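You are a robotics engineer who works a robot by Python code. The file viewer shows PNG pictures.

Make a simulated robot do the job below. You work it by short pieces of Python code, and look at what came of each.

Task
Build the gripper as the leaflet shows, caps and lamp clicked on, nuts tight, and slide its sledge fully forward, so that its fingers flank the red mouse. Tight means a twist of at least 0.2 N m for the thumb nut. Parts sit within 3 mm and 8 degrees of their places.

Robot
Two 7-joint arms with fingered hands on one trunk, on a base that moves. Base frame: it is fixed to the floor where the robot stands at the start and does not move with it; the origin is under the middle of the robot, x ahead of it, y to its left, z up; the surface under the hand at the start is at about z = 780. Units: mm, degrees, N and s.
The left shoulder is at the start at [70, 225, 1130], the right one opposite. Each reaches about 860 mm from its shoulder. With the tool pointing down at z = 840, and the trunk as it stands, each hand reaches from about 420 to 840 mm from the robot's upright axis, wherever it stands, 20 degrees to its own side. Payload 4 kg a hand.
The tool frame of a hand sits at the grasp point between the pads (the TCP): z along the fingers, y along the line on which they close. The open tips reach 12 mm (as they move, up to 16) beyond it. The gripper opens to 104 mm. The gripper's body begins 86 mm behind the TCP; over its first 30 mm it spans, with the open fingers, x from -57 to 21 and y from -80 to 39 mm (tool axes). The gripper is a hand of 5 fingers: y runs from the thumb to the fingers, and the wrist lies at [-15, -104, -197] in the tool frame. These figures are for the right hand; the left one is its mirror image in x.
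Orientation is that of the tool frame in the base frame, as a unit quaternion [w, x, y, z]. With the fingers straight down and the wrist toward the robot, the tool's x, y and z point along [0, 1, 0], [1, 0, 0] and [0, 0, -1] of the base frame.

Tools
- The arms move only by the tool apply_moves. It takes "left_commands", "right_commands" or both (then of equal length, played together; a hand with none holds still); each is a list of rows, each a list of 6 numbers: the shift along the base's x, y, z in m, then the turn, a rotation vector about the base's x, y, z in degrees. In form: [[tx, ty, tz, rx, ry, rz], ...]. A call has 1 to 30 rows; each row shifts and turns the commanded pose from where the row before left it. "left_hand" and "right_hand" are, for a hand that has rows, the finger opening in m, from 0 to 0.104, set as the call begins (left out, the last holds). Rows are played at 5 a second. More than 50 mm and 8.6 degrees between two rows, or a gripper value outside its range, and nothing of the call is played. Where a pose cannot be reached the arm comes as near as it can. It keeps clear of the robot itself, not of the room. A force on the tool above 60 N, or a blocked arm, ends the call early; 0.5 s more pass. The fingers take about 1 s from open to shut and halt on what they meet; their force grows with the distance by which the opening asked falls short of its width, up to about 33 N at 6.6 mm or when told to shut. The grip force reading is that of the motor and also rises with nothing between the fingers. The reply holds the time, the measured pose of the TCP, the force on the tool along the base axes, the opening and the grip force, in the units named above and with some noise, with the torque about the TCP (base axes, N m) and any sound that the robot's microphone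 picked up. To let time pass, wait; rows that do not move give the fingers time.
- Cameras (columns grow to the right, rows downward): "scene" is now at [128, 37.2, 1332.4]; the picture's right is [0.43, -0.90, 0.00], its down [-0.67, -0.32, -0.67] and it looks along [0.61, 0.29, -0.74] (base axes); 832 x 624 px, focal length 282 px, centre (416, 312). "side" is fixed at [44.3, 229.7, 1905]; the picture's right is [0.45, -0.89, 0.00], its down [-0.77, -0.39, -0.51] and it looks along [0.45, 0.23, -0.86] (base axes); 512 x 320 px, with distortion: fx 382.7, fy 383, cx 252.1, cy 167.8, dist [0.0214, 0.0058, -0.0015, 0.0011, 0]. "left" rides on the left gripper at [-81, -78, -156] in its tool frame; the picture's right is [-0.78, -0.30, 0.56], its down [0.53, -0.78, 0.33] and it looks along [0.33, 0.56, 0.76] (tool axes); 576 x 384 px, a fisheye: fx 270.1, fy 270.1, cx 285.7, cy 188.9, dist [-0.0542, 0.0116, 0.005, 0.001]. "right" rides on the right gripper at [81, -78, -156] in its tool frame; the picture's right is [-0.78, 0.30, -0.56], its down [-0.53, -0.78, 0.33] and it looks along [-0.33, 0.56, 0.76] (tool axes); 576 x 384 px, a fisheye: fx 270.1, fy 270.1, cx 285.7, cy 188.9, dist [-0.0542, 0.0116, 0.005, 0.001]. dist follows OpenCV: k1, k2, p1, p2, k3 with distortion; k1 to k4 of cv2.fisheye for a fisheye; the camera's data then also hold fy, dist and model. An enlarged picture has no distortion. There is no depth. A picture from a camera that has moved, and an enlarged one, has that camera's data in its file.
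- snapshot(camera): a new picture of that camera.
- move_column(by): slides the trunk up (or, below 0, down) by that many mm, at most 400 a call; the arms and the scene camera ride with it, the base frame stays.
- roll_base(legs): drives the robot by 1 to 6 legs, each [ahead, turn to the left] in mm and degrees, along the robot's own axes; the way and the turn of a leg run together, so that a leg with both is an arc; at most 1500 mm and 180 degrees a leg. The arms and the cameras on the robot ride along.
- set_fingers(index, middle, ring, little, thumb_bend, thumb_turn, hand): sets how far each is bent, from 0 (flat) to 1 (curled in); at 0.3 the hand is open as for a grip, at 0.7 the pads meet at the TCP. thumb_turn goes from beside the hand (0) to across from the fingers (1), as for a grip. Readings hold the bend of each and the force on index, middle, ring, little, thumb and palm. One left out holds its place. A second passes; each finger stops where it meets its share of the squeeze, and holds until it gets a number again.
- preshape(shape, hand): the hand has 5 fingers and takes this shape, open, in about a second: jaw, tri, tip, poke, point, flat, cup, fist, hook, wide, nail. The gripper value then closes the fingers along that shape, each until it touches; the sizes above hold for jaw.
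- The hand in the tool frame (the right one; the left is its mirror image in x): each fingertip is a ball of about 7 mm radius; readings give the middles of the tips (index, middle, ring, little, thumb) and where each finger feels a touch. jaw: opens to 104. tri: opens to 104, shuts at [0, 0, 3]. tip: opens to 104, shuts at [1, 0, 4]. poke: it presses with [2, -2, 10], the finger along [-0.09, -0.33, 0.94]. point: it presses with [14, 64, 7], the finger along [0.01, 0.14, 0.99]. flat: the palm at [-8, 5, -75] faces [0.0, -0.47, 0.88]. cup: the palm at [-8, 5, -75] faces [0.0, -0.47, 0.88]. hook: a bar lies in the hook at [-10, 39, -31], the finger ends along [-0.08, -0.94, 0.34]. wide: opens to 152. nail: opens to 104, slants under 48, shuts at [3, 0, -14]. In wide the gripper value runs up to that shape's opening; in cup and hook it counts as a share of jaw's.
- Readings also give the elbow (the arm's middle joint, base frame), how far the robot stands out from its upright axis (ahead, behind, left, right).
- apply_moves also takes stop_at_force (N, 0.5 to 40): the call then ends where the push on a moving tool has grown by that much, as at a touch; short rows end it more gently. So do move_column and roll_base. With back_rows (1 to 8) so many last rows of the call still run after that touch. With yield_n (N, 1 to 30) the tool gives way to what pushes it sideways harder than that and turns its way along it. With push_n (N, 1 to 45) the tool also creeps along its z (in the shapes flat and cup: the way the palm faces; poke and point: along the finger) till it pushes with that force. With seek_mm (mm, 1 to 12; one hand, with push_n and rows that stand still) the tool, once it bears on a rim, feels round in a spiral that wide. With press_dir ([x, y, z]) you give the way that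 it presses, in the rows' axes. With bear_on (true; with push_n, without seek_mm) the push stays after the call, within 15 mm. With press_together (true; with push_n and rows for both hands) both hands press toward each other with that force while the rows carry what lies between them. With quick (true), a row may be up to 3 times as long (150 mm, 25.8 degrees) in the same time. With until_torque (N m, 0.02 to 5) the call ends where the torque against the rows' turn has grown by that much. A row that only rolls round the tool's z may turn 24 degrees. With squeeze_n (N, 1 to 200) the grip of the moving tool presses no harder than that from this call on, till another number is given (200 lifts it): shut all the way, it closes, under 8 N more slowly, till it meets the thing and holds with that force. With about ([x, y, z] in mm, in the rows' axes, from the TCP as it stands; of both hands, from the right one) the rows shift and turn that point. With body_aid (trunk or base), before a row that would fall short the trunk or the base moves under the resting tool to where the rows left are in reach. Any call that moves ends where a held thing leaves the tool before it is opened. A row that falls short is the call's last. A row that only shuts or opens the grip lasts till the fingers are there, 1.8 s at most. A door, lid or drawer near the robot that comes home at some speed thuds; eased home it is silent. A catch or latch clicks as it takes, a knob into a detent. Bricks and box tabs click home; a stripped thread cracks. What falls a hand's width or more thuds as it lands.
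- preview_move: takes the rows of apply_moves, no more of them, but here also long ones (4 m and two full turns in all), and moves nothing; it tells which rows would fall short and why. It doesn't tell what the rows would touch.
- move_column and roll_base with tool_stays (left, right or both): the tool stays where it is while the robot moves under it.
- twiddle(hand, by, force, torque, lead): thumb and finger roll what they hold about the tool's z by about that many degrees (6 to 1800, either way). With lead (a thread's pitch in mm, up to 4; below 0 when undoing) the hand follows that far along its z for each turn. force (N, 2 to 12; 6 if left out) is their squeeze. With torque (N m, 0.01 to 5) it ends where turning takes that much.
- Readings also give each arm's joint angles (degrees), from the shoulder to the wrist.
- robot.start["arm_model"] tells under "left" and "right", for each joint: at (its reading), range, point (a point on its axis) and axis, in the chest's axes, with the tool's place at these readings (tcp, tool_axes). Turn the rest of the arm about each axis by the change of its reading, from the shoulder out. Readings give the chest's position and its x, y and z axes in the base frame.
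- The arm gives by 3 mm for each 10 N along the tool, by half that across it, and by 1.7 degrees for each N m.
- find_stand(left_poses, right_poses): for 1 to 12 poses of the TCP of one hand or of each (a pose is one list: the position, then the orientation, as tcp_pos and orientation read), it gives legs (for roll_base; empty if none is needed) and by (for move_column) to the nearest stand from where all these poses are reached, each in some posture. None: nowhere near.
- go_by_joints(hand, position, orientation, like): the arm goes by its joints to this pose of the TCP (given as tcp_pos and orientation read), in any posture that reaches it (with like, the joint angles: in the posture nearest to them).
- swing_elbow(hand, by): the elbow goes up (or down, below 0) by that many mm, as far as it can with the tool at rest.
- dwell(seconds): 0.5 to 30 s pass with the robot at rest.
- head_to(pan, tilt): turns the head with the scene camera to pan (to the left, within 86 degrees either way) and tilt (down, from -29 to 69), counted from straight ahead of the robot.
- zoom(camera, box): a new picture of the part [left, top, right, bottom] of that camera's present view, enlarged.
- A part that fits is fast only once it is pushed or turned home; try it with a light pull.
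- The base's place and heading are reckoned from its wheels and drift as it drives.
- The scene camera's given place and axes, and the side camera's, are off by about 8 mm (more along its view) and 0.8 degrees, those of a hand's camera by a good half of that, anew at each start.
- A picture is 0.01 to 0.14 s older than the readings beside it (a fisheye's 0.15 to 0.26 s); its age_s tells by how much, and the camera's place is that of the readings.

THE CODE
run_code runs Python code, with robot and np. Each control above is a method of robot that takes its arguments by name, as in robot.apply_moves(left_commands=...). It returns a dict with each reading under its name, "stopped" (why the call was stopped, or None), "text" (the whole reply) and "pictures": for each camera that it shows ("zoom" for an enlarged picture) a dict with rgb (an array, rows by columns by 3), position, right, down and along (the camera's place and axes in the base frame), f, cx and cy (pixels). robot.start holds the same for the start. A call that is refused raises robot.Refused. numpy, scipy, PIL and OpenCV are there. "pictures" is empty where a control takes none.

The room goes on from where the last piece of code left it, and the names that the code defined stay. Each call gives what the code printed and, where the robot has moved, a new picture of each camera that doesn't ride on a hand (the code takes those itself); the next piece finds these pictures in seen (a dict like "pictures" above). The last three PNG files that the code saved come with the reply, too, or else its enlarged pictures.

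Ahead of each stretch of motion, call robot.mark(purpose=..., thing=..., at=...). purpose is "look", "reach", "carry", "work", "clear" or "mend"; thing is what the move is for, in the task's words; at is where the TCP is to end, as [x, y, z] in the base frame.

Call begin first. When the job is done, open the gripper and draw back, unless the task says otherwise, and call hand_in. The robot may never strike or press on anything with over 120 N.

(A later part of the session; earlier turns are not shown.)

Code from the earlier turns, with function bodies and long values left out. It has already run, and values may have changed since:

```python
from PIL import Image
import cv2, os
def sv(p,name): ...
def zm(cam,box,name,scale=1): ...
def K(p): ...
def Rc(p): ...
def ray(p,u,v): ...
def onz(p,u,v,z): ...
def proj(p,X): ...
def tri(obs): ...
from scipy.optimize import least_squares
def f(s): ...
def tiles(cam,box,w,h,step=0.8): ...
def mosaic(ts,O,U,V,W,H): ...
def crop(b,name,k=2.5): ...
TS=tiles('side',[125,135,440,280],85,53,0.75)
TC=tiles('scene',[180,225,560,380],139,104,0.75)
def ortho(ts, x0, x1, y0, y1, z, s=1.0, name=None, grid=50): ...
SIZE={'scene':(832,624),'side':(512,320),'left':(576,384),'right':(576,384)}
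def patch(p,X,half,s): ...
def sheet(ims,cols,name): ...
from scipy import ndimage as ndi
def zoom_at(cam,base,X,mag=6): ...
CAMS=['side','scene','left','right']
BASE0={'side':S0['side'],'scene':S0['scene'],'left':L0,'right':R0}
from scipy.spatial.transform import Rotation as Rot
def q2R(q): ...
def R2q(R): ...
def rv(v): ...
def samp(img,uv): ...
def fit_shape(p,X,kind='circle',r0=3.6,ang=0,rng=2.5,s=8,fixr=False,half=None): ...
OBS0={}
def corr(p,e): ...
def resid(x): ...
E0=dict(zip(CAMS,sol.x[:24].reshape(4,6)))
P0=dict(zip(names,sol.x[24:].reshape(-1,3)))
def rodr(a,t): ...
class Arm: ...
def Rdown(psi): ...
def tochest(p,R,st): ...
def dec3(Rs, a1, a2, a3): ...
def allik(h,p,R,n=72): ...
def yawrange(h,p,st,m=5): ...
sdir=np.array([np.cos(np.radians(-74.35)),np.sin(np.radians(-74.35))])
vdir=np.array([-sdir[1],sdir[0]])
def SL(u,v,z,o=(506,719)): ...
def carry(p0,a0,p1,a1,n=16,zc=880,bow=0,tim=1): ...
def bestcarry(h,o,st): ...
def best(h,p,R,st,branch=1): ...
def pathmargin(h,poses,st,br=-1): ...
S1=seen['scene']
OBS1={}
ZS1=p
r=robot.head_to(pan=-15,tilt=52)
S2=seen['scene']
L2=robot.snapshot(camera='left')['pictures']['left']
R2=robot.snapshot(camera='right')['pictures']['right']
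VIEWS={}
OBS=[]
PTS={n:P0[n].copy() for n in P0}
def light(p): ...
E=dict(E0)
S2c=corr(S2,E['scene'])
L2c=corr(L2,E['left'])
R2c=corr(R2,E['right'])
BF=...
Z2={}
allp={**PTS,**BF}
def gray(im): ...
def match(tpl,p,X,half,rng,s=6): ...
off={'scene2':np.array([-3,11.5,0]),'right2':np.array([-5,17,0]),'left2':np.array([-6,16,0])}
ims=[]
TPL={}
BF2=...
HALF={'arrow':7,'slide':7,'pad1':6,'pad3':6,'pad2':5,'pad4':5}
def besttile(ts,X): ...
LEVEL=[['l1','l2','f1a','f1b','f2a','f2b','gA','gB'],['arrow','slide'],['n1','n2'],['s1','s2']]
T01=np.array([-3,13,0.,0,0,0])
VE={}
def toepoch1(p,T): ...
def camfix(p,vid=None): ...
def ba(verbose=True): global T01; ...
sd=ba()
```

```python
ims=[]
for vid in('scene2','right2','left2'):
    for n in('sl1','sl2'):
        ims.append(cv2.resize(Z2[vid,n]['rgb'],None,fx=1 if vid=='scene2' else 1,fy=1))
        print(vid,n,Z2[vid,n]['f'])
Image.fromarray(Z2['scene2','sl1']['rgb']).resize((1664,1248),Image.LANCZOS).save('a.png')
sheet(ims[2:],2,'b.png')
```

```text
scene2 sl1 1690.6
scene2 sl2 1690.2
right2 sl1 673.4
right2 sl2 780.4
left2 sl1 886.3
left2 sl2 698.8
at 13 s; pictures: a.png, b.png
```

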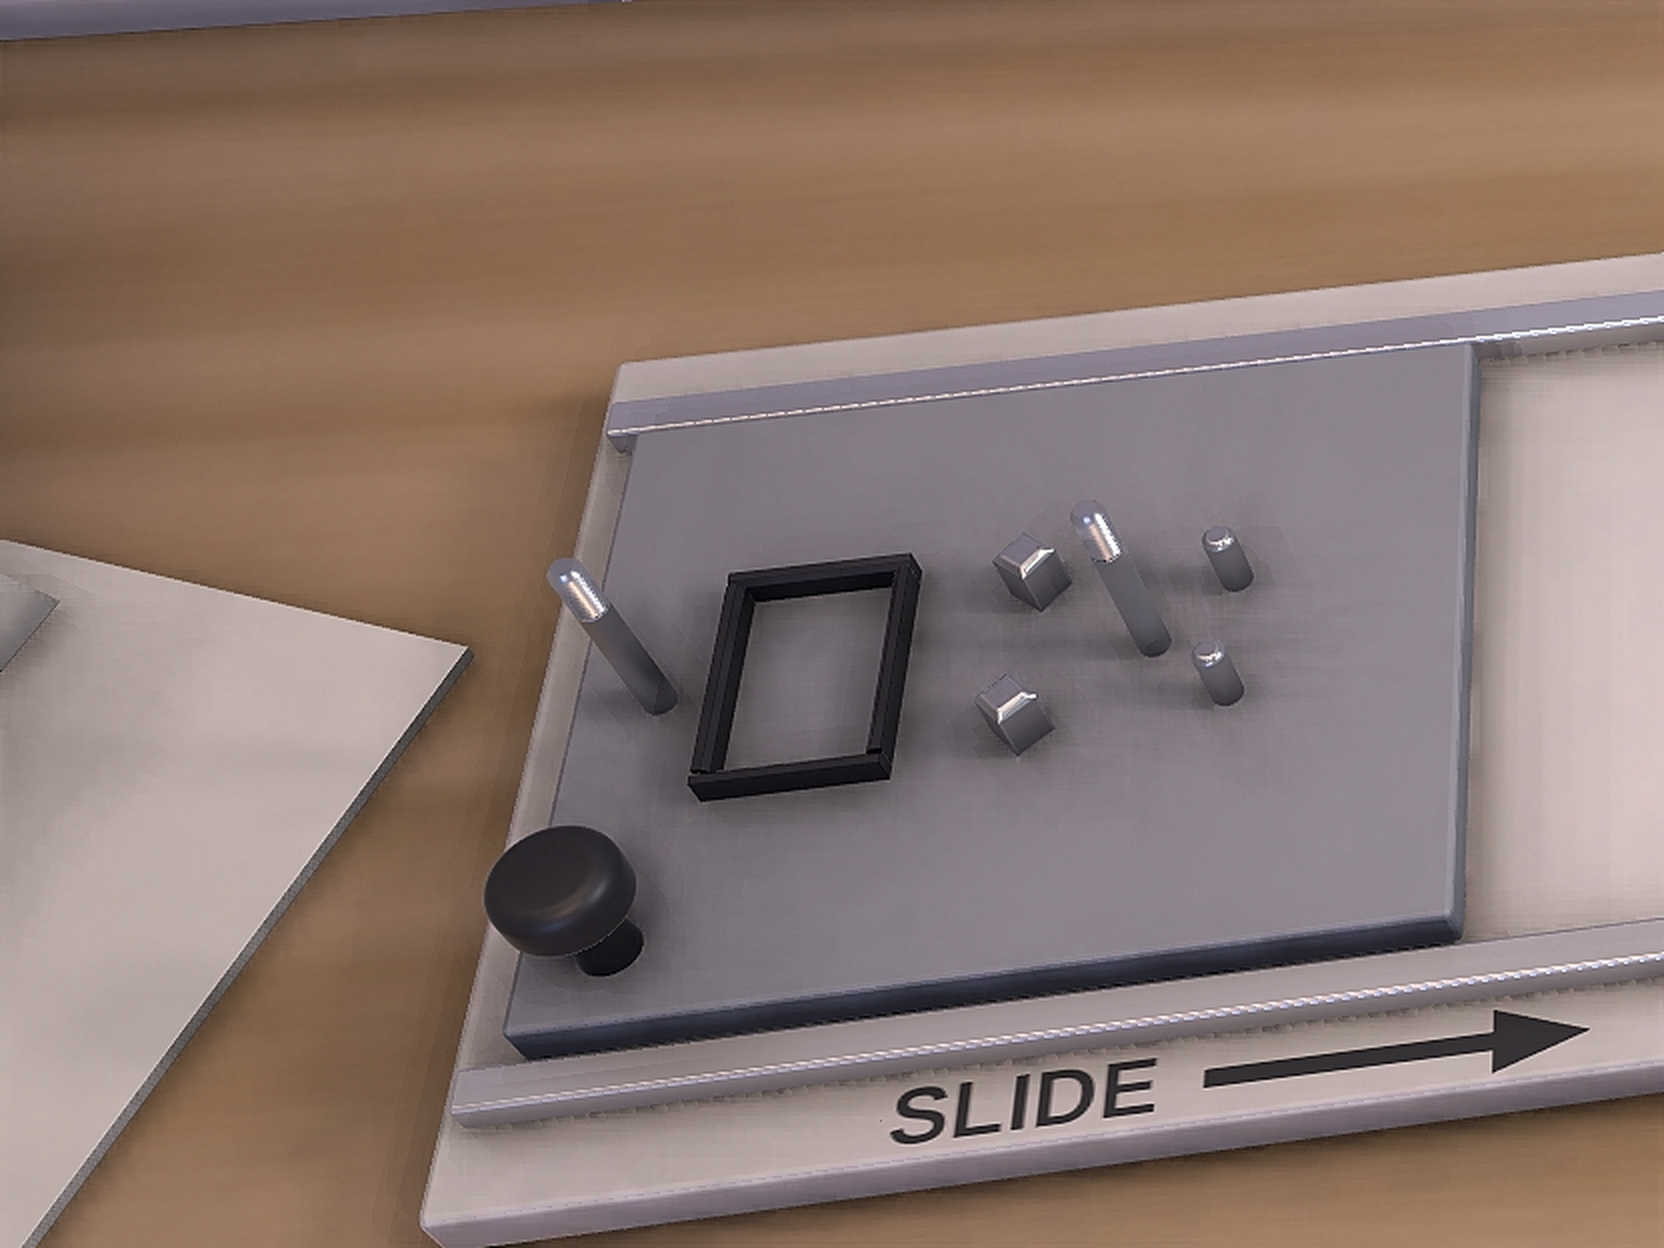

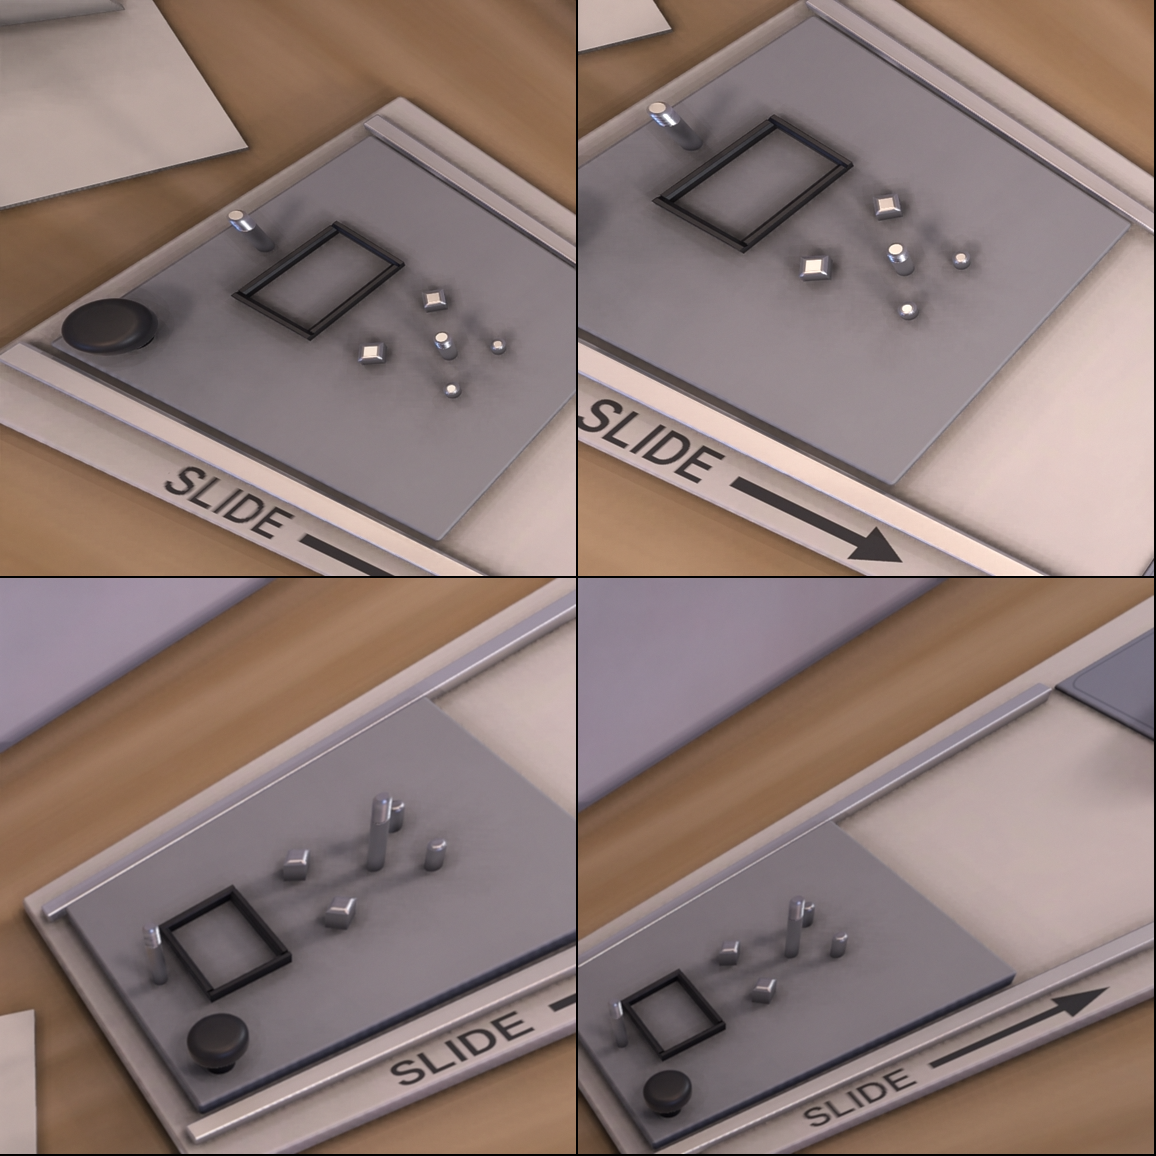

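```python
ps=camfix(Z2['scene2','sl1'],'scene2'); pr1=camfix(Z2['right2','sl1'],'right2'); pr2=camfix(Z2['right2','sl2'],'right2'); pl=camfix(Z2['left2','sl1'],'left2')
h_=lambda u,v:(u/2-.25,v/2-.25)
G={'rear':[(ps,*h_(564,570)),(pr1,236,215),(pr2,657-578,108),(pl,150,929-578)],
'front':[(ps,*h_(1086,512)),(pr1,442,338),(pr2,895-578,249),(pl,382,799-578)],
'sqF':[(ps,*h_(1024,549)),(pr1,435,298),(pr2,887-578,204),(pl,298,855-578)],
'sqN':[(ps,*h_(1006,690)),(pr1,371,351),(pr2,814-578,267),(pl,342,901-578)],
'rdF':[(ps,*h_(1219,535)),(pr1,498,344),(pr2,961-578,258)],
'rdN':[(ps,*h_(1208,649)),(pr1,451,389),(pr2,907-578,309),(pl,438,844-578)],
'knob':[(ps,*h_(557,868)),(pr1,104,324),(pl,218,1029-578)],
'fr1':[(ps,*h_(729,574)),(pr1,337,222),(pl,160,925-578)],'fr2':[(ps,*h_(912,553)),(pr1,405,263),(pl,233,886-578)],'fr3':[(ps,*h_(884,762)),(pr1,310,337),(pl,291,953-578)],'fr4':[(ps,*h_(688,778)),(pr1,232,295),(pl,213,992-578)],
'cFN':[(ps,*h_(1455,914)),(pr1,440,539),(pr2,891-578,485)],'cRN':[(ps,*h_(508,1028)),(pl,202,1103-578)]}
GX={}
for k,o in G.items():
    GX[k],e=tri(o); print(k,GX[k],np.round(e,2))
sd_=GX['front'][:2]-GX['rear'][:2]; print(np.linalg.norm(sd_),np.degrees(np.arctan2(sd_[1],sd_[0])))
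sd_=GX['cFN'][:2]-GX['cRN'][:2]; print(np.linalg.norm(sd_),np.degrees(np.arctan2(sd_[1],sd_[0])))
for k in GX: print(k,((GX[k][:2]-GX['rear'][:2])@sdir).round(1),((GX[k][:2]-GX['rear'][:2])@vdir).round(1),(GX[k][2]-GX['cFN'][2]).round(1))
# plan view of the leaflet, rectified by the board's corners (400 x 186 assumed, checked below)
pl_=zm('scene',[100,345,200,420],'a.png',1.5)
src=np.float32([[297,216],[916,383],[985,660],[384,491]])/1.5
bc=[onz(ps,*h_(622,365),804.7),onz(ps,*h_(422,1223),804.7)]; print('board width',np.linalg.norm(bc[0]-bc[1]))
Hm=cv2.getPerspectiveTransform(src,np.float32([[0,0],[1600,0],[1600,744],[0,744]]))
Image.fromarray(cv2.warpPerspective(pl_['rgb'],Hm,(1600,744),flags=cv2.INTER_CUBIC)).save('a.png')
```

```text
rear [466.03 816.88 855.55] [0.28 0.58 0.44 1.2 ]
front [490.05 733.26 855.54] [0.33 0.33 0.54 0.76]
sqF [499.33 757.83 827.27] [0.4  0.41 0.18 0.72]
sqN [468.98 748.98 828.08] [0.11 0.49 0.19 0.29]
rdF [506.28 723.3  828.78] [0.11 0.17 0.2 ]
rdN [481.34 716.07 828.9 ] [0.32 0.16 0.3  0.73]
knob [417.15 801.13 842.03] [0.67 0.76 0.33]
fr1 [490.43 811.98 822.03] [0.71 0.63 0.59]
fr2 [499.86 781.58 820.57] [0.73 0.56 0.73]
fr3 [456.52 768.99 820.32] [0.49 0.57 0.49]
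fr4 [446.91 799.1  823.43] [0.56 0.7  0.71]
cFN [442.9  662.55 813.64] [0.36 0.41 0.61]
cRN [398.93 811.66 816.97] [0.02 0.02]
87.00713023002382 -73.97261286138134
155.45982505036343 -73.57139001828583
rear 0.0 0.0 41.9
front 87.0 0.6 41.9
sqF 65.8 16.1 13.6
sqN 66.2 -15.5 14.4
rdF 101.0 13.5 15.1
rdN 101.2 -12.5 15.3
knob 2.0 -51.3 28.4
fr1 11.3 22.2 8.4
fr2 43.1 23.0 6.9
fr3 43.5 -22.1 6.7
fr4 12.0 -23.2 9.8
cFN 142.4 -63.9 0.0
cRN -13.1 -66.0 3.3
a.png 8.32 times; it has an f, cx and cy of its own 2344.3
board width 185.79877567221138
at 13 s; pictures: a.png
```

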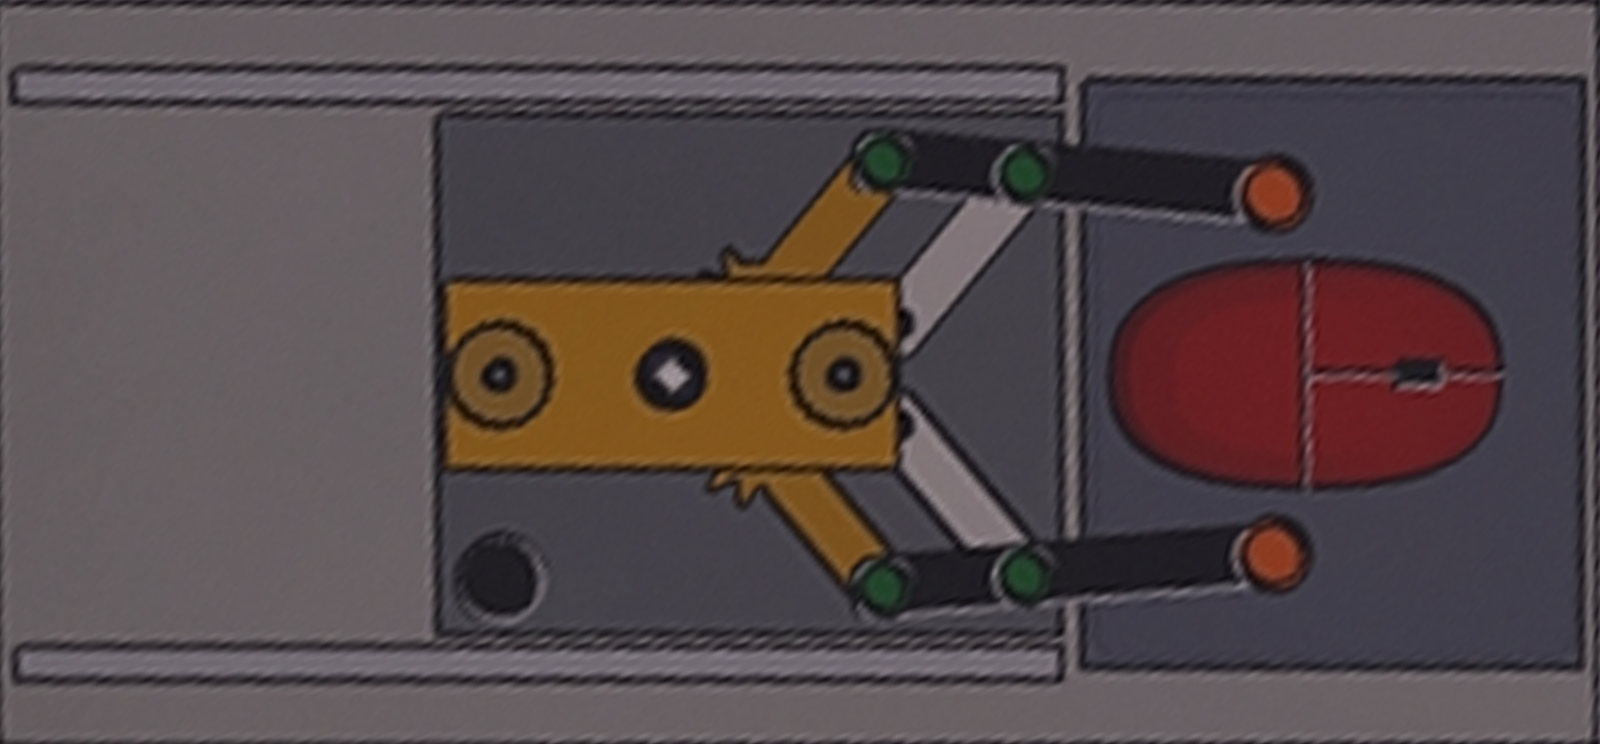

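```python
from scipy.spatial.transform import Slerp
LAST=dict(r)
def upd(r):
    LAST.update({k:v for k,v in r.items() if k not in('pictures',)}); return r
def pose(h,r=None):
    r=r or LAST; return np.array(r[h+'_tcp_pos'],float),q2R(r[h+'_orientation'])
def yaw(R): return np.degrees(np.arctan2(R[1,1],R[0,1]))
def brief(r,h):
    p,R=pose(h,r); tl=np.degrees(Rot.from_matrix(R@Rdown(yaw(R)).T).as_rotvec())
    print(f"t={r['time']} stop={r['stopped']} p={p} yaw={yaw(R):.2f} tilt={tl[:2]} F={r[h+'_contact_force']} T={r[h+'_ft_torque']} w={r[h+'_gripper_width']} g={r[h+'_grasp_force']} ff={r[h+'_finger forces']}\n   q={r[h+'_joint angles']} chest z={r['chest position'][2]}")
    known=('time:','left_','right_','trunk','robot x','stands out','chest','head pan')
    for l in r['text'].split('\n'):
        if l and not l.startswith(known): print('   >>',l)
def curve(P,n=400):
    # path through the polygon P with rounded corners
    P=[np.array(p,float) for p in P]
    for _ in range(4):
        if len(P)<3: break
        Q=[P[0]]
        for i in range(len(P)-1):
            if i>0: Q.append(.75*P[i]+.25*P[i+1])
            if i<len(P)-2: Q.append(.25*P[i]+.75*P[i+1])
        P=Q+[P[-1]]
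    return np.array(P)
def plan(h,way,v=40,w=8.0,start=None,ease=True):
    # way: list of (pos, yaw[, lean rotvec]) ; yaw is unwrapped, as given
    p0,R0_=start or pose(h); y0=yaw(R0_); y0+=360*round((way[0][1]-y0)/360)
    l0=np.degrees(Rot.from_matrix(R0_@Rdown(y0).T).as_rotvec())
    C=curve([np.r_[p0,y0,l0]]+[np.r_[x[0],x[1],x[2] if len(x)>2 else [0,0,0]] for x in way])
    d=np.diff(C,axis=0); c=np.maximum(np.linalg.norm(d[:,:3],axis=1)/v,np.hypot(d[:,3],np.linalg.norm(d[:,4:],axis=1))/w); s=np.r_[0,np.cumsum(c)]
    n=max(1,int(np.ceil(s[-1]+(1.0 if ease and s[-1]>1 else 0))))
    wts=np.ones(n)
    if ease and n>2: wts[0]=wts[-1]=.5
    ss=np.cumsum(wts)/wts.sum()*s[-1]; rows=[]; pp,Rp=p0,R0_
    for t in ss:
        x=np.array([np.interp(t,s,C[:,k]) for k in range(7)]); R=rv(x[4:])@Rdown(x[3])
        rows.append([float(a) for a in np.r_[(x[:3]-pp)/1000,np.degrees(Rot.from_matrix(R@Rp.T).as_rotvec())]]); pp,Rp=x[:3],R
    return rows
def run(h,rows,width=None,show=True,**kw):
    for i in range(0,len(rows),30):
        a={h+'_commands':rows[i:i+30]}
        if width is not None: a[h+'_hand']=width/1000
        r=upd(robot.apply_moves(**a,**kw))
        if r['stopped']: break
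    if show: brief(r,h)
    return r
def prev(h,rows):
    for i in range(0,min(len(rows),30),30): print(robot.preview_move(**{h+'_commands':rows[i:i+30]})['text'][:600])
KN=GX['knob']
way=[((280,800,1030),18),((405,795,950),15.8),((KN[0],KN[1],895),15.8)]
rows=plan('left',way); print(len(rows)); prev('left',rows)
robot.mark(purpose='reach',thing="the sledge's knob",at=[float(KN[0]),float(KN[1]),838.])
r=upd(robot.preshape(shape='tri',hand='left')); brief(r,'left'); print(r['left_fingertips'])
```

```text
9
left hand would fall short: row 4 (row 4: joint 4 at its end (1 is at the shoulder); short by 31.0 mm and 1.0 degrees; another posture of the arm reaches the last pose; with body_aid the robot looks for a place from which the rows are in reach)
left fingertips at the last pose, as now bent (base frame): [[475.0, 811.0, 892.0], [471.0, 828.0, 891.0], [468.0, 844.0, 895.0], [461.0, 858.0, 914.0], [361.0, 785.0, 893.0]]
t=14.1 stop=None p=[ 242.2  925.7 1057.4] yaw=22.59 tilt=[-0.06 -0.1 ] F=[0.3, -0.5, 1.0] T=[0.02, 0.0, 0.01] w=102.2 g=0.0 ff=[0.0, 0.1, 0.0, 0.0, 0.1, 0.0]
   q=[7.1, 72.2, 34.4, 133.2, 80.8, -102.8, 32.6] chest z=1129.4
[[-8.0, 58.5, 2.8], [8.8, 58.6, 4.2], [24.8, -7.5, -49.6], [36.7, -8.6, -56.5], [0.0, -58.9, 1.6]]
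at 14 s; pictures: scene, side
```

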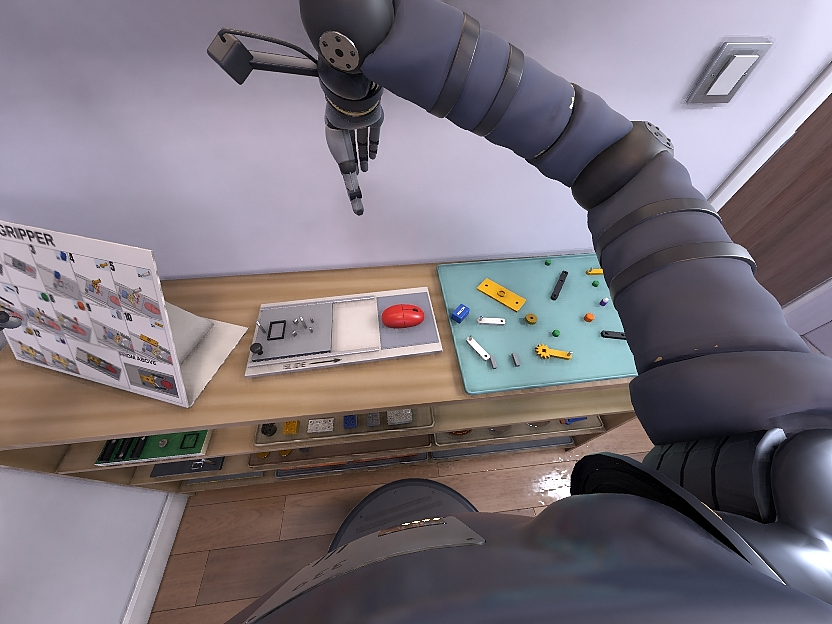

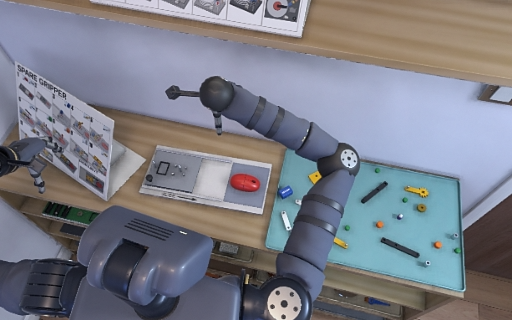

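```python
sc2=camfix(S2,'scene2'); l2c=camfix(L2,'left2')
print(tri([(sc2,155,250),(l2c,331,38.5)]),tri([(sc2,188,407),(l2c,392,229.5)]))
way=[((345,825,1055),18),((402,778,985),15.8),((KN[0],KN[1]-6,890),15.8)]
rows=plan('left',way); pv=robot.preview_move(left_commands=rows)['text']; print(pv)
if 'fall short' not in pv:
    r=run('left',rows,width=44); print(r['left_fingertips'])
    L3=robot.snapshot(camera='left')['pictures']['left']; Image.fromarray(L3['rgb']).resize((1152,768),Image.LANCZOS).save('a.png')
```

```text
(array([ 448.78,  878.72, 1049.48]), [0.2213167377078671, 0.22131673770760052]) (array([298.64, 898.81, 793.77]), [0.13827537958640074, 0.13827537958647648])
every row is in reach
left fingertips at the last pose, as now bent (base frame): [[476.0, 803.0, 887.0], [472.0, 820.0, 886.0], [403.0, 817.0, 940.0], [399.0, 828.0, 946.0], [361.0, 779.0, 888.0]]
t=16.6 stop=None p=[417.8 793.6 888.2] yaw=16.01 tilt=[0.23 0.11] F=[0.0, 0.1, 0.7] T=[0.03, 0.01, 0.02] w=44.3 g=0.1 ff=[0.0, 0.1, 0.0, 0.0, 0.0, 0.0]
   q=[-53.4, 135.0, 36.5, 128.2, 49.1, -47.2, 93.1] chest z=1130.3
   >> left joints allow a turn about the tool's z of: [30.0, -50.0]
[[-8.9, 28.9, 3.7], [9.1, 29.2, 2.9], [25.2, -6.6, -55.7], [35.7, -8.0, -62.2], [-0.1, -29.9, 3.1]]
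at 17 s; pictures: scene, side, a.png
```

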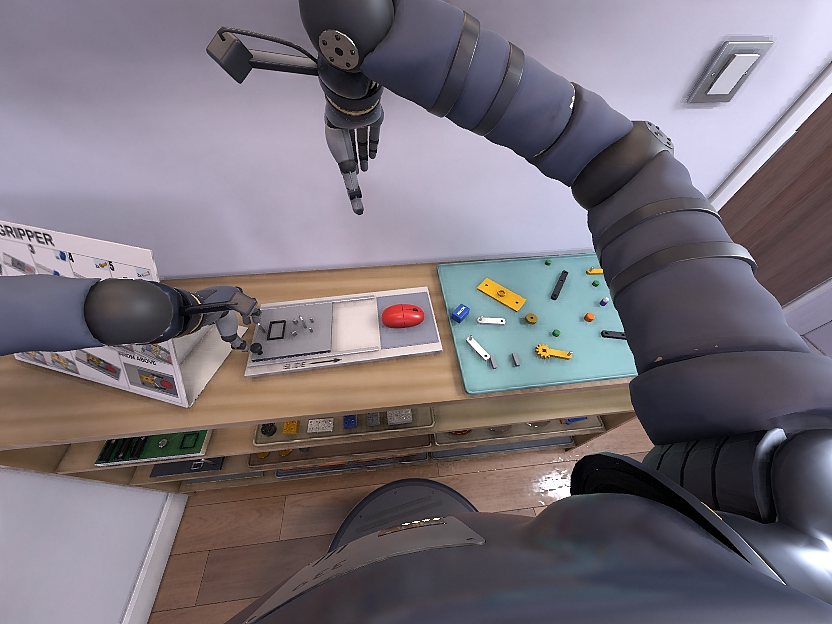

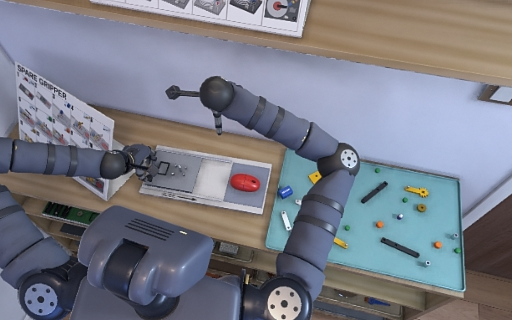

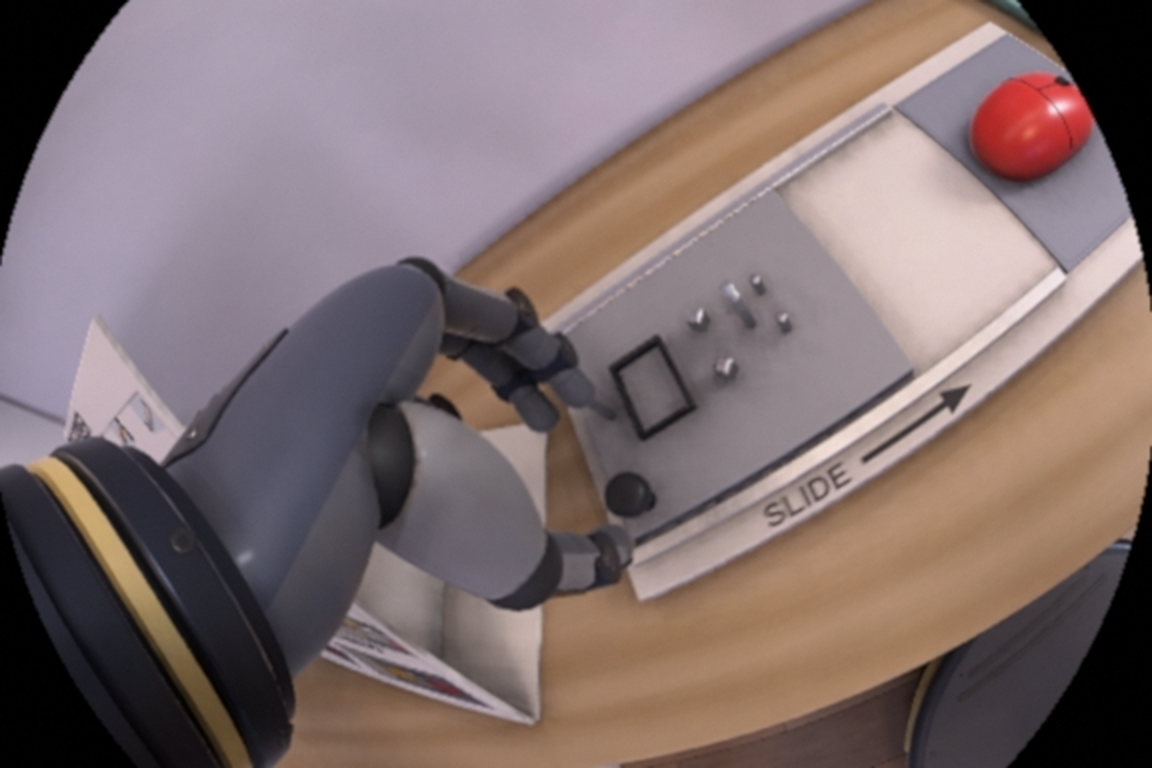

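```python
def addview(vid,cam,base=None,holes=(),tpls=(),rng=3,name='c.png'):
    base=base or robot.snapshot(camera=cam)['pictures'][cam]; base['cam']=cam
    VIEWS[vid]=dict(cam=cam,epoch=1,base=light(base)); bc=camfix(base,vid); W,H=SIZE[cam]; ims=[]
    for n in list(holes)+list(tpls):
        X=PTS[n]; u,v=proj(bc,X)[0]
        if (X-bc['position'])@bc['along']<30 or not(15<u<W-15 and 15<v<H-15): print(n,'out'); continue
        p=zoom_at(cam,bc,X,mag=6 if cam=='scene' else 8); pc=camfix(p,vid); mmpx=np.linalg.norm(X-bc['position'])/p['f']*((X-bc['position'])@bc['along']/np.linalg.norm(X-bc['position']))**2
        if n in holes:
            if n[0]=='g': Y,r_,vis=fit_shape(pc,X,'sq',4.25,ang=-5 if n=='gA' else 11,half=9,rng=rng,s=7,fixr=True)
            elif n[0]=='s': Y,r_,vis=fit_shape(pc,X,'circle',6.5,half=11,rng=rng,s=6)
            else: Y,r_,vis=fit_shape(pc,X,r0=3.4,half=9,rng=rng,s=7,fixr=True)
            c=1
        else:
            Y,c=match(TPL[n],pc,X,HALF[n],rng+1); vis=patch(pc,Y,HALF[n],6)
        ims.append(vis); print(n,(Y-X).round(2),round(c,2),round(mmpx,2))
        if c>.8: OBS.append((vid,n,light(p),proj(pc,Y)[0],float(np.clip(mmpx*.6,.12,.6))))
    if ims: sheet(ims,12,name)
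    return base
addview('left3','left',L3,tpls=['arrow','slide','pad1'])
pk=zoom_at('left',camfix(L3,'left3'),[440,790,830],mag=4); Image.fromarray(pk['rgb']).resize((1152,1152),Image.LANCZOS).save('a.png')
pk2=zoom_at('left',camfix(L3,'left3'),[490,740,830],mag=6); Image.fromarray(pk2['rgb']).resize((1152,1152),Image.LANCZOS).save('b.png')
sd=ba(); print(PTS['arrow'],sd['arrow'],PTS['l1'])
```

```text
arrow [ 1.2  -0.08  0.  ] 0.97 0.13
slide [ 1.75 -1.58  0.  ] 0.9 0.13
pad1 [-2.05  0.9   0.  ] 0.84 0.19
rms 0.49 bad []
side [  0.04  -3.48 -12.16  -0.12  -0.24  -0.01] +- [1.52 2.23 2.35 0.09 0.09 0.11]
scene [ 6.72 -2.4  -2.77 -0.23  0.66 -0.18] +- [0.68 1.61 1.59 0.07 0.11 0.1 ]
left [-4.03  1.76  1.69 -0.29  0.15 -0.23] +- [1.34 1.38 1.87 0.12 0.1  0.11]
right [ 0.63 -0.34  6.77  0.2   0.41 -0.22] +- [1.69 1.38 1.71 0.11 0.1  0.11]
T [-2.42  2.91  0.14 -0.   -0.   -0.27]
[435.   648.11 795.17] [1.17 1.05 2.45] [583.77 297.21 794.09]
at 17 s; pictures: c.png, a.png, b.png
```

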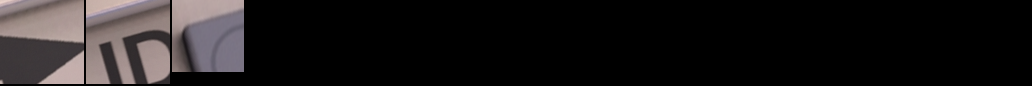

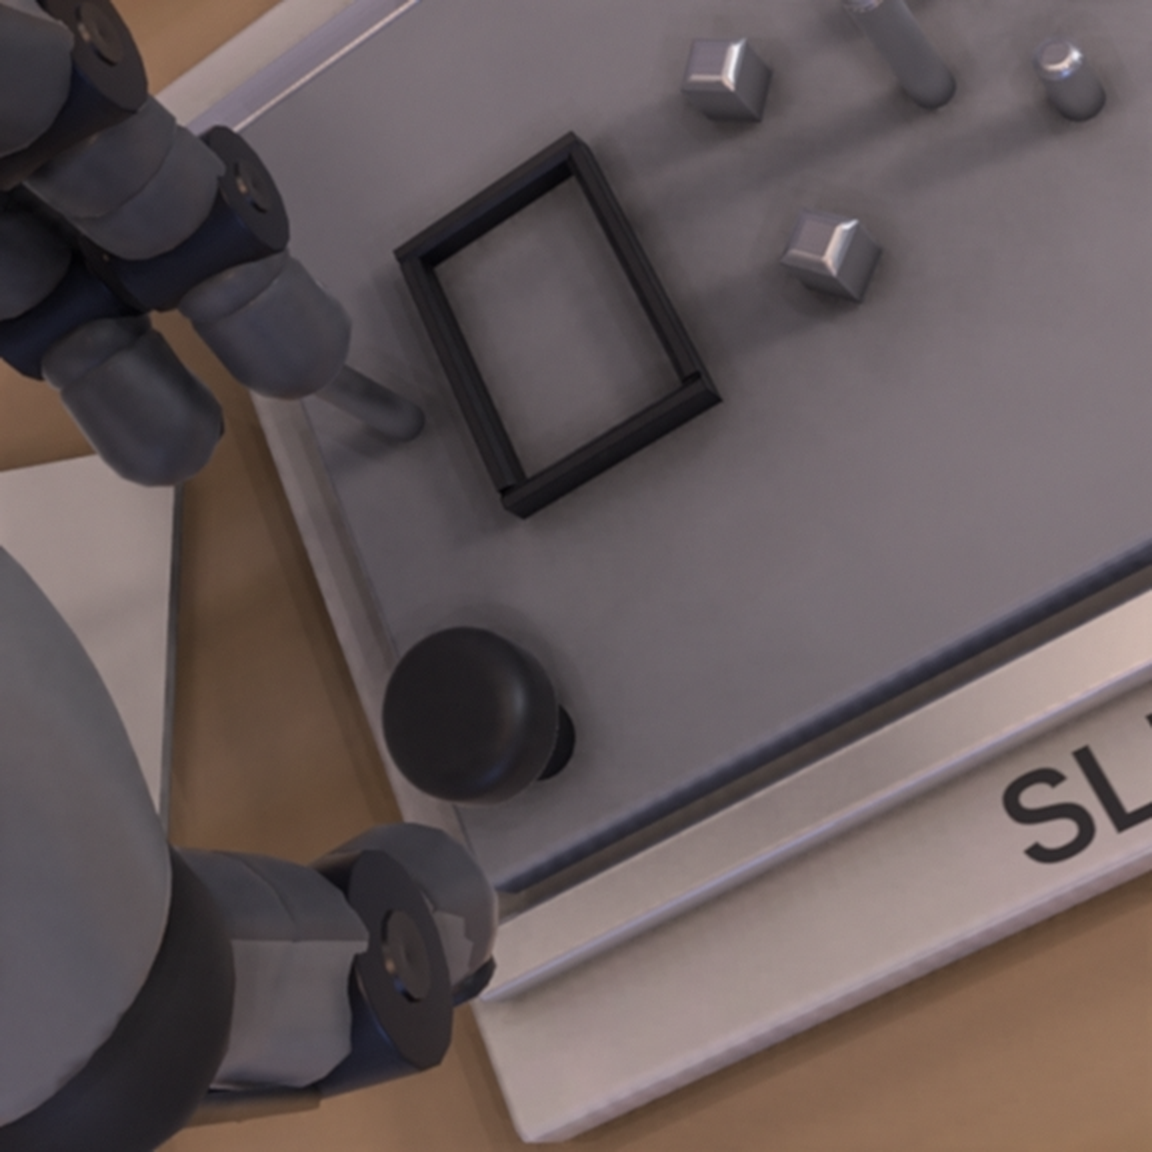

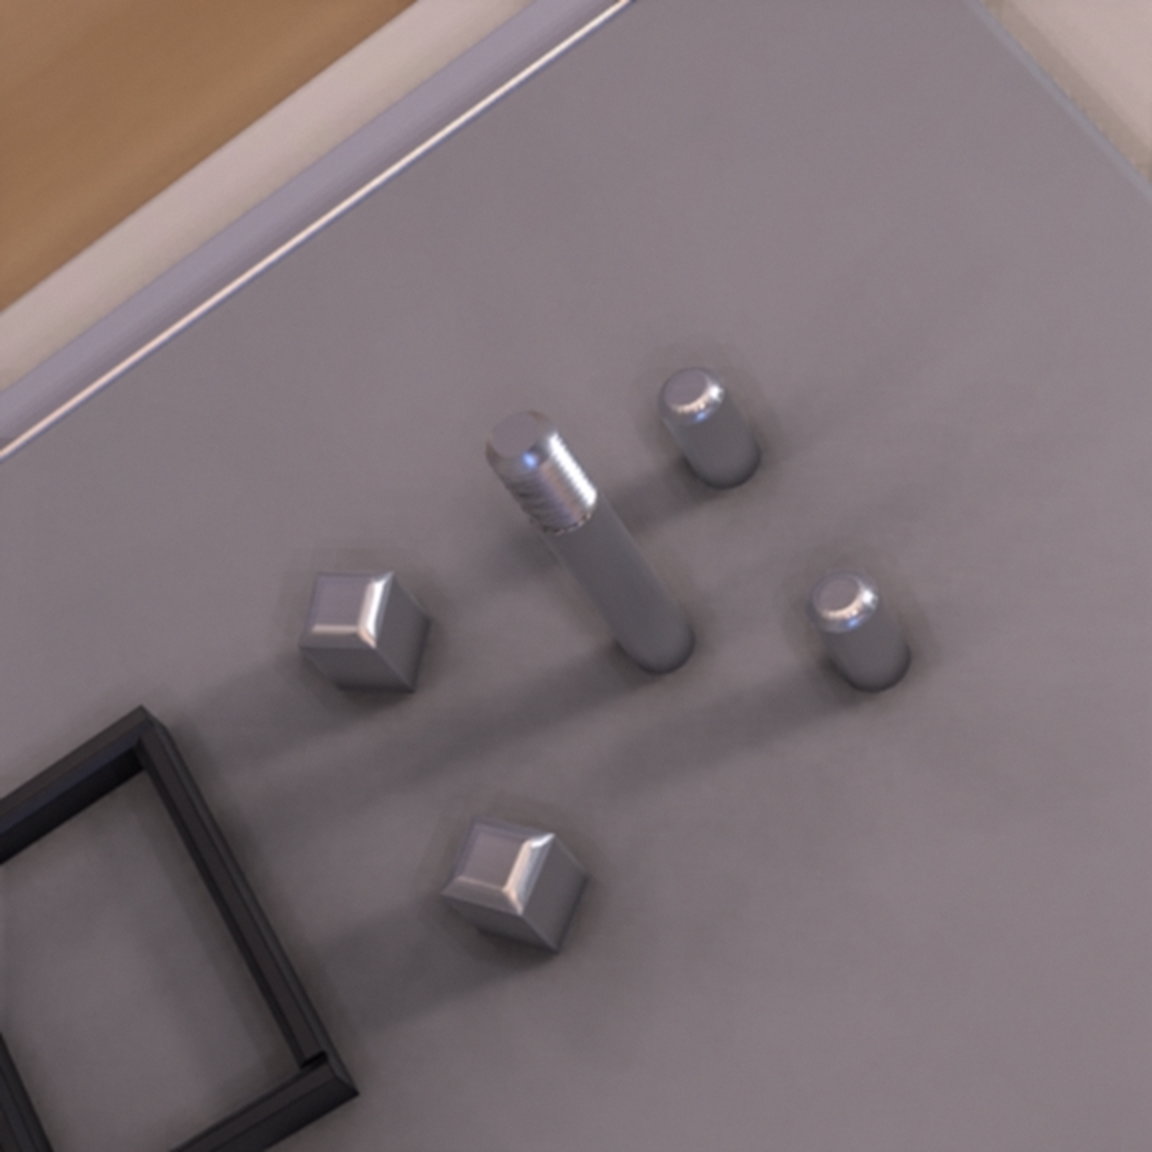

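```python
vidof={id(ps):('scene2',Z2['scene2','sl1']),id(pr1):('right2',Z2['right2','sl1']),id(pr2):('right2',Z2['right2','sl2']),id(pl):('left2',Z2['left2','sl1'])}
for k in('rear','front','sqF','sqN','rdF','rdN'):
    PTS['0'+k]=GX[k]+[5,3,-9]
    for p,u,v in G[k]:
        vid,raw=vidof[id(p)]; OBS.append((vid,'0'+k,light(raw),np.array([u,v]),0.35 if vid!='left2' else .6))
for k,uv in dict(front=(515,434),sqF=(341,600),sqN=(493,851),rdF=(688,388),rdN=(839,592)).items():
    OBS.append(('left3','0'+k,light(pk2),np.array(h_(*uv)),0.15))
LEVEL+= [['0rear','0front'],['0sqF','0sqN'],['0rdF','0rdN']]
sd=ba()
for k in PTS: print(k,PTS[k],sd.get(k))
def draw(p,vid,pts,name,k=2,rad=None,lines=()):
    pc=camfix(p,vid) if vid!='raw' else p
    im=cv2.resize(p['rgb'],None,fx=k,fy=k,interpolation=cv2.INTER_CUBIC)
    for X in pts:
        u,v=(proj(pc,X)[0]+.5)*k-.5; cv2.drawMarker(im,(int(round(u)),int(round(v))),(255,0,0),cv2.MARKER_CROSS,8,1)
        if rad:
            d=np.array(X)-pc['position']; d/=np.linalg.norm(d); a=np.cross(d,[0,0,1.]); a/=np.linalg.norm(a); b=np.cross(d,a)
            t=np.linspace(0,2*np.pi,40); lines=list(lines)+[X+rad*(np.cos(t)[:,None]*a+np.sin(t)[:,None]*b)]
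    for L in lines:
        q=(proj(pc,L)+.5)*k-.5; cv2.polylines(im,[np.round(q*16).astype(np.int32)],False,(0,255,0),1,cv2.LINE_AA,4)
    if name: Image.fromarray(im).save(name)
    return im
def tipsw(h,r=None):
    r=r or LAST; p,R=pose(h,r); return p+np.array(r[h+'_fingertips'])@R.T
_=draw(pk,'left3',tipsw('left')[[0,1,4]],'a.png',rad=7)
S3=addview('scene3','scene',tpls=['arrow','slide','pad1'],holes=['ph1','ph2','l1','l2','gA'])
pz=zoom_at('scene',camfix(S3,'scene3'),[418,795,880]); _=draw(pz,'scene3',tipsw('left')[[0,1,4]],'b.png',rad=7,k=1.5)
```

```text
rms 0.5 bad []
side [ -0.37  -2.6  -10.59  -0.12  -0.24  -0.04] +- [1.51 2.18 2.22 0.09 0.09 0.11]
scene [ 6.46 -1.5  -1.66 -0.23  0.64 -0.19] +- [0.67 1.56 1.54 0.07 0.11 0.1 ]
left [-3.39  2.81  2.85 -0.26  0.15 -0.27] +- [1.26 1.36 1.78 0.11 0.1  0.1 ]
right [-0.66  0.33  7.46  0.25  0.42 -0.25] +- [1.66 1.35 1.61 0.11 0.1  0.11]
T [-2.2   3.15  0.14 -0.   -0.   -0.29]
ph1 [696.46 330.56 790.67] [1.54 1.52 2.3 ]
ph2 [648.09 256.7  790.61] [1.5  1.46 2.3 ]
l1 [583.56 297.8  792.98] [1.35 1.31 2.31]
l2 [484.66 337.4  792.98] [1.15 1.11 2.31]
n1 [598.53 228.82 798.53] [1.43 1.39 2.32]
n2 [737.69 -10.55 798.55] [1.96 1.94 2.32]
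f1a [581.58  61.78 793.  ] [1.6  1.55 2.32]
f1b [581.79  25.51 793.  ] [1.66 1.6  2.32]
f2a [771.74 117.55 792.99] [1.86 1.84 2.31]
f2b [738.94 132.94 793.03] [1.78 1.76 2.31]
s1 [564.87 -69.   808.78] [1.81 1.73 2.37]
s2 [ 687.36 -121.73  808.82] [2.07 2.03 2.37]
gA [515.48 210.02 793.01] [1.32 1.26 2.31]
gB [797.38  -0.6  792.99] [2.05 2.04 2.32]
arrow [434.69 648.41 794.09] [1.13 1.02 2.28]
slide [412.74 730.34 794.14] [1.2  1.09 2.29]
pad1 [612.17 599.81 795.17] [1.4  1.3  2.28]
pad3 [463.05 557.03 812.5 ] [11.42  4.13 20.  ]
pad2 [646.38 481.46 794.03] [1.46 1.38 2.35]
pad4 [495.46 442.42 812.5 ] [12.69  1.18 20.  ]
0rear [471.58 823.83 846.34] [1.39 1.32 2.27]
0front [496.28 738.77 846.37] [1.32 1.23 2.27]
0sqF [505.39 763.96 817.5 ] [1.38 1.28 2.29]
0sqN [474.85 754.98 817.55] [1.31 1.22 2.29]
0rdF [512.51 728.65 819.01] [1.35 1.24 2.29]
0rdN [487.47 721.4  819.03] [1.29 1.19 2.29]
ph1 [-0.04  0.16  0.  ] 1 0.42
ph2 [-0.1   0.14  0.  ] 1 0.39
l1 [-0.12  0.11  0.  ] 1 0.37
l2 [-0.14  0.07  0.  ] 1 0.34
gA [-0.13  0.17  0.  ] 1 0.33
arrow [-0.14 -0.29  0.  ] 0.99 0.34
slide [-0.22  0.33  0.  ] 0.98 0.32
pad1 [0.11 0.27 0.  ] 0.96 0.41
at 17 s; pictures: a.png, c.png, b.png
```

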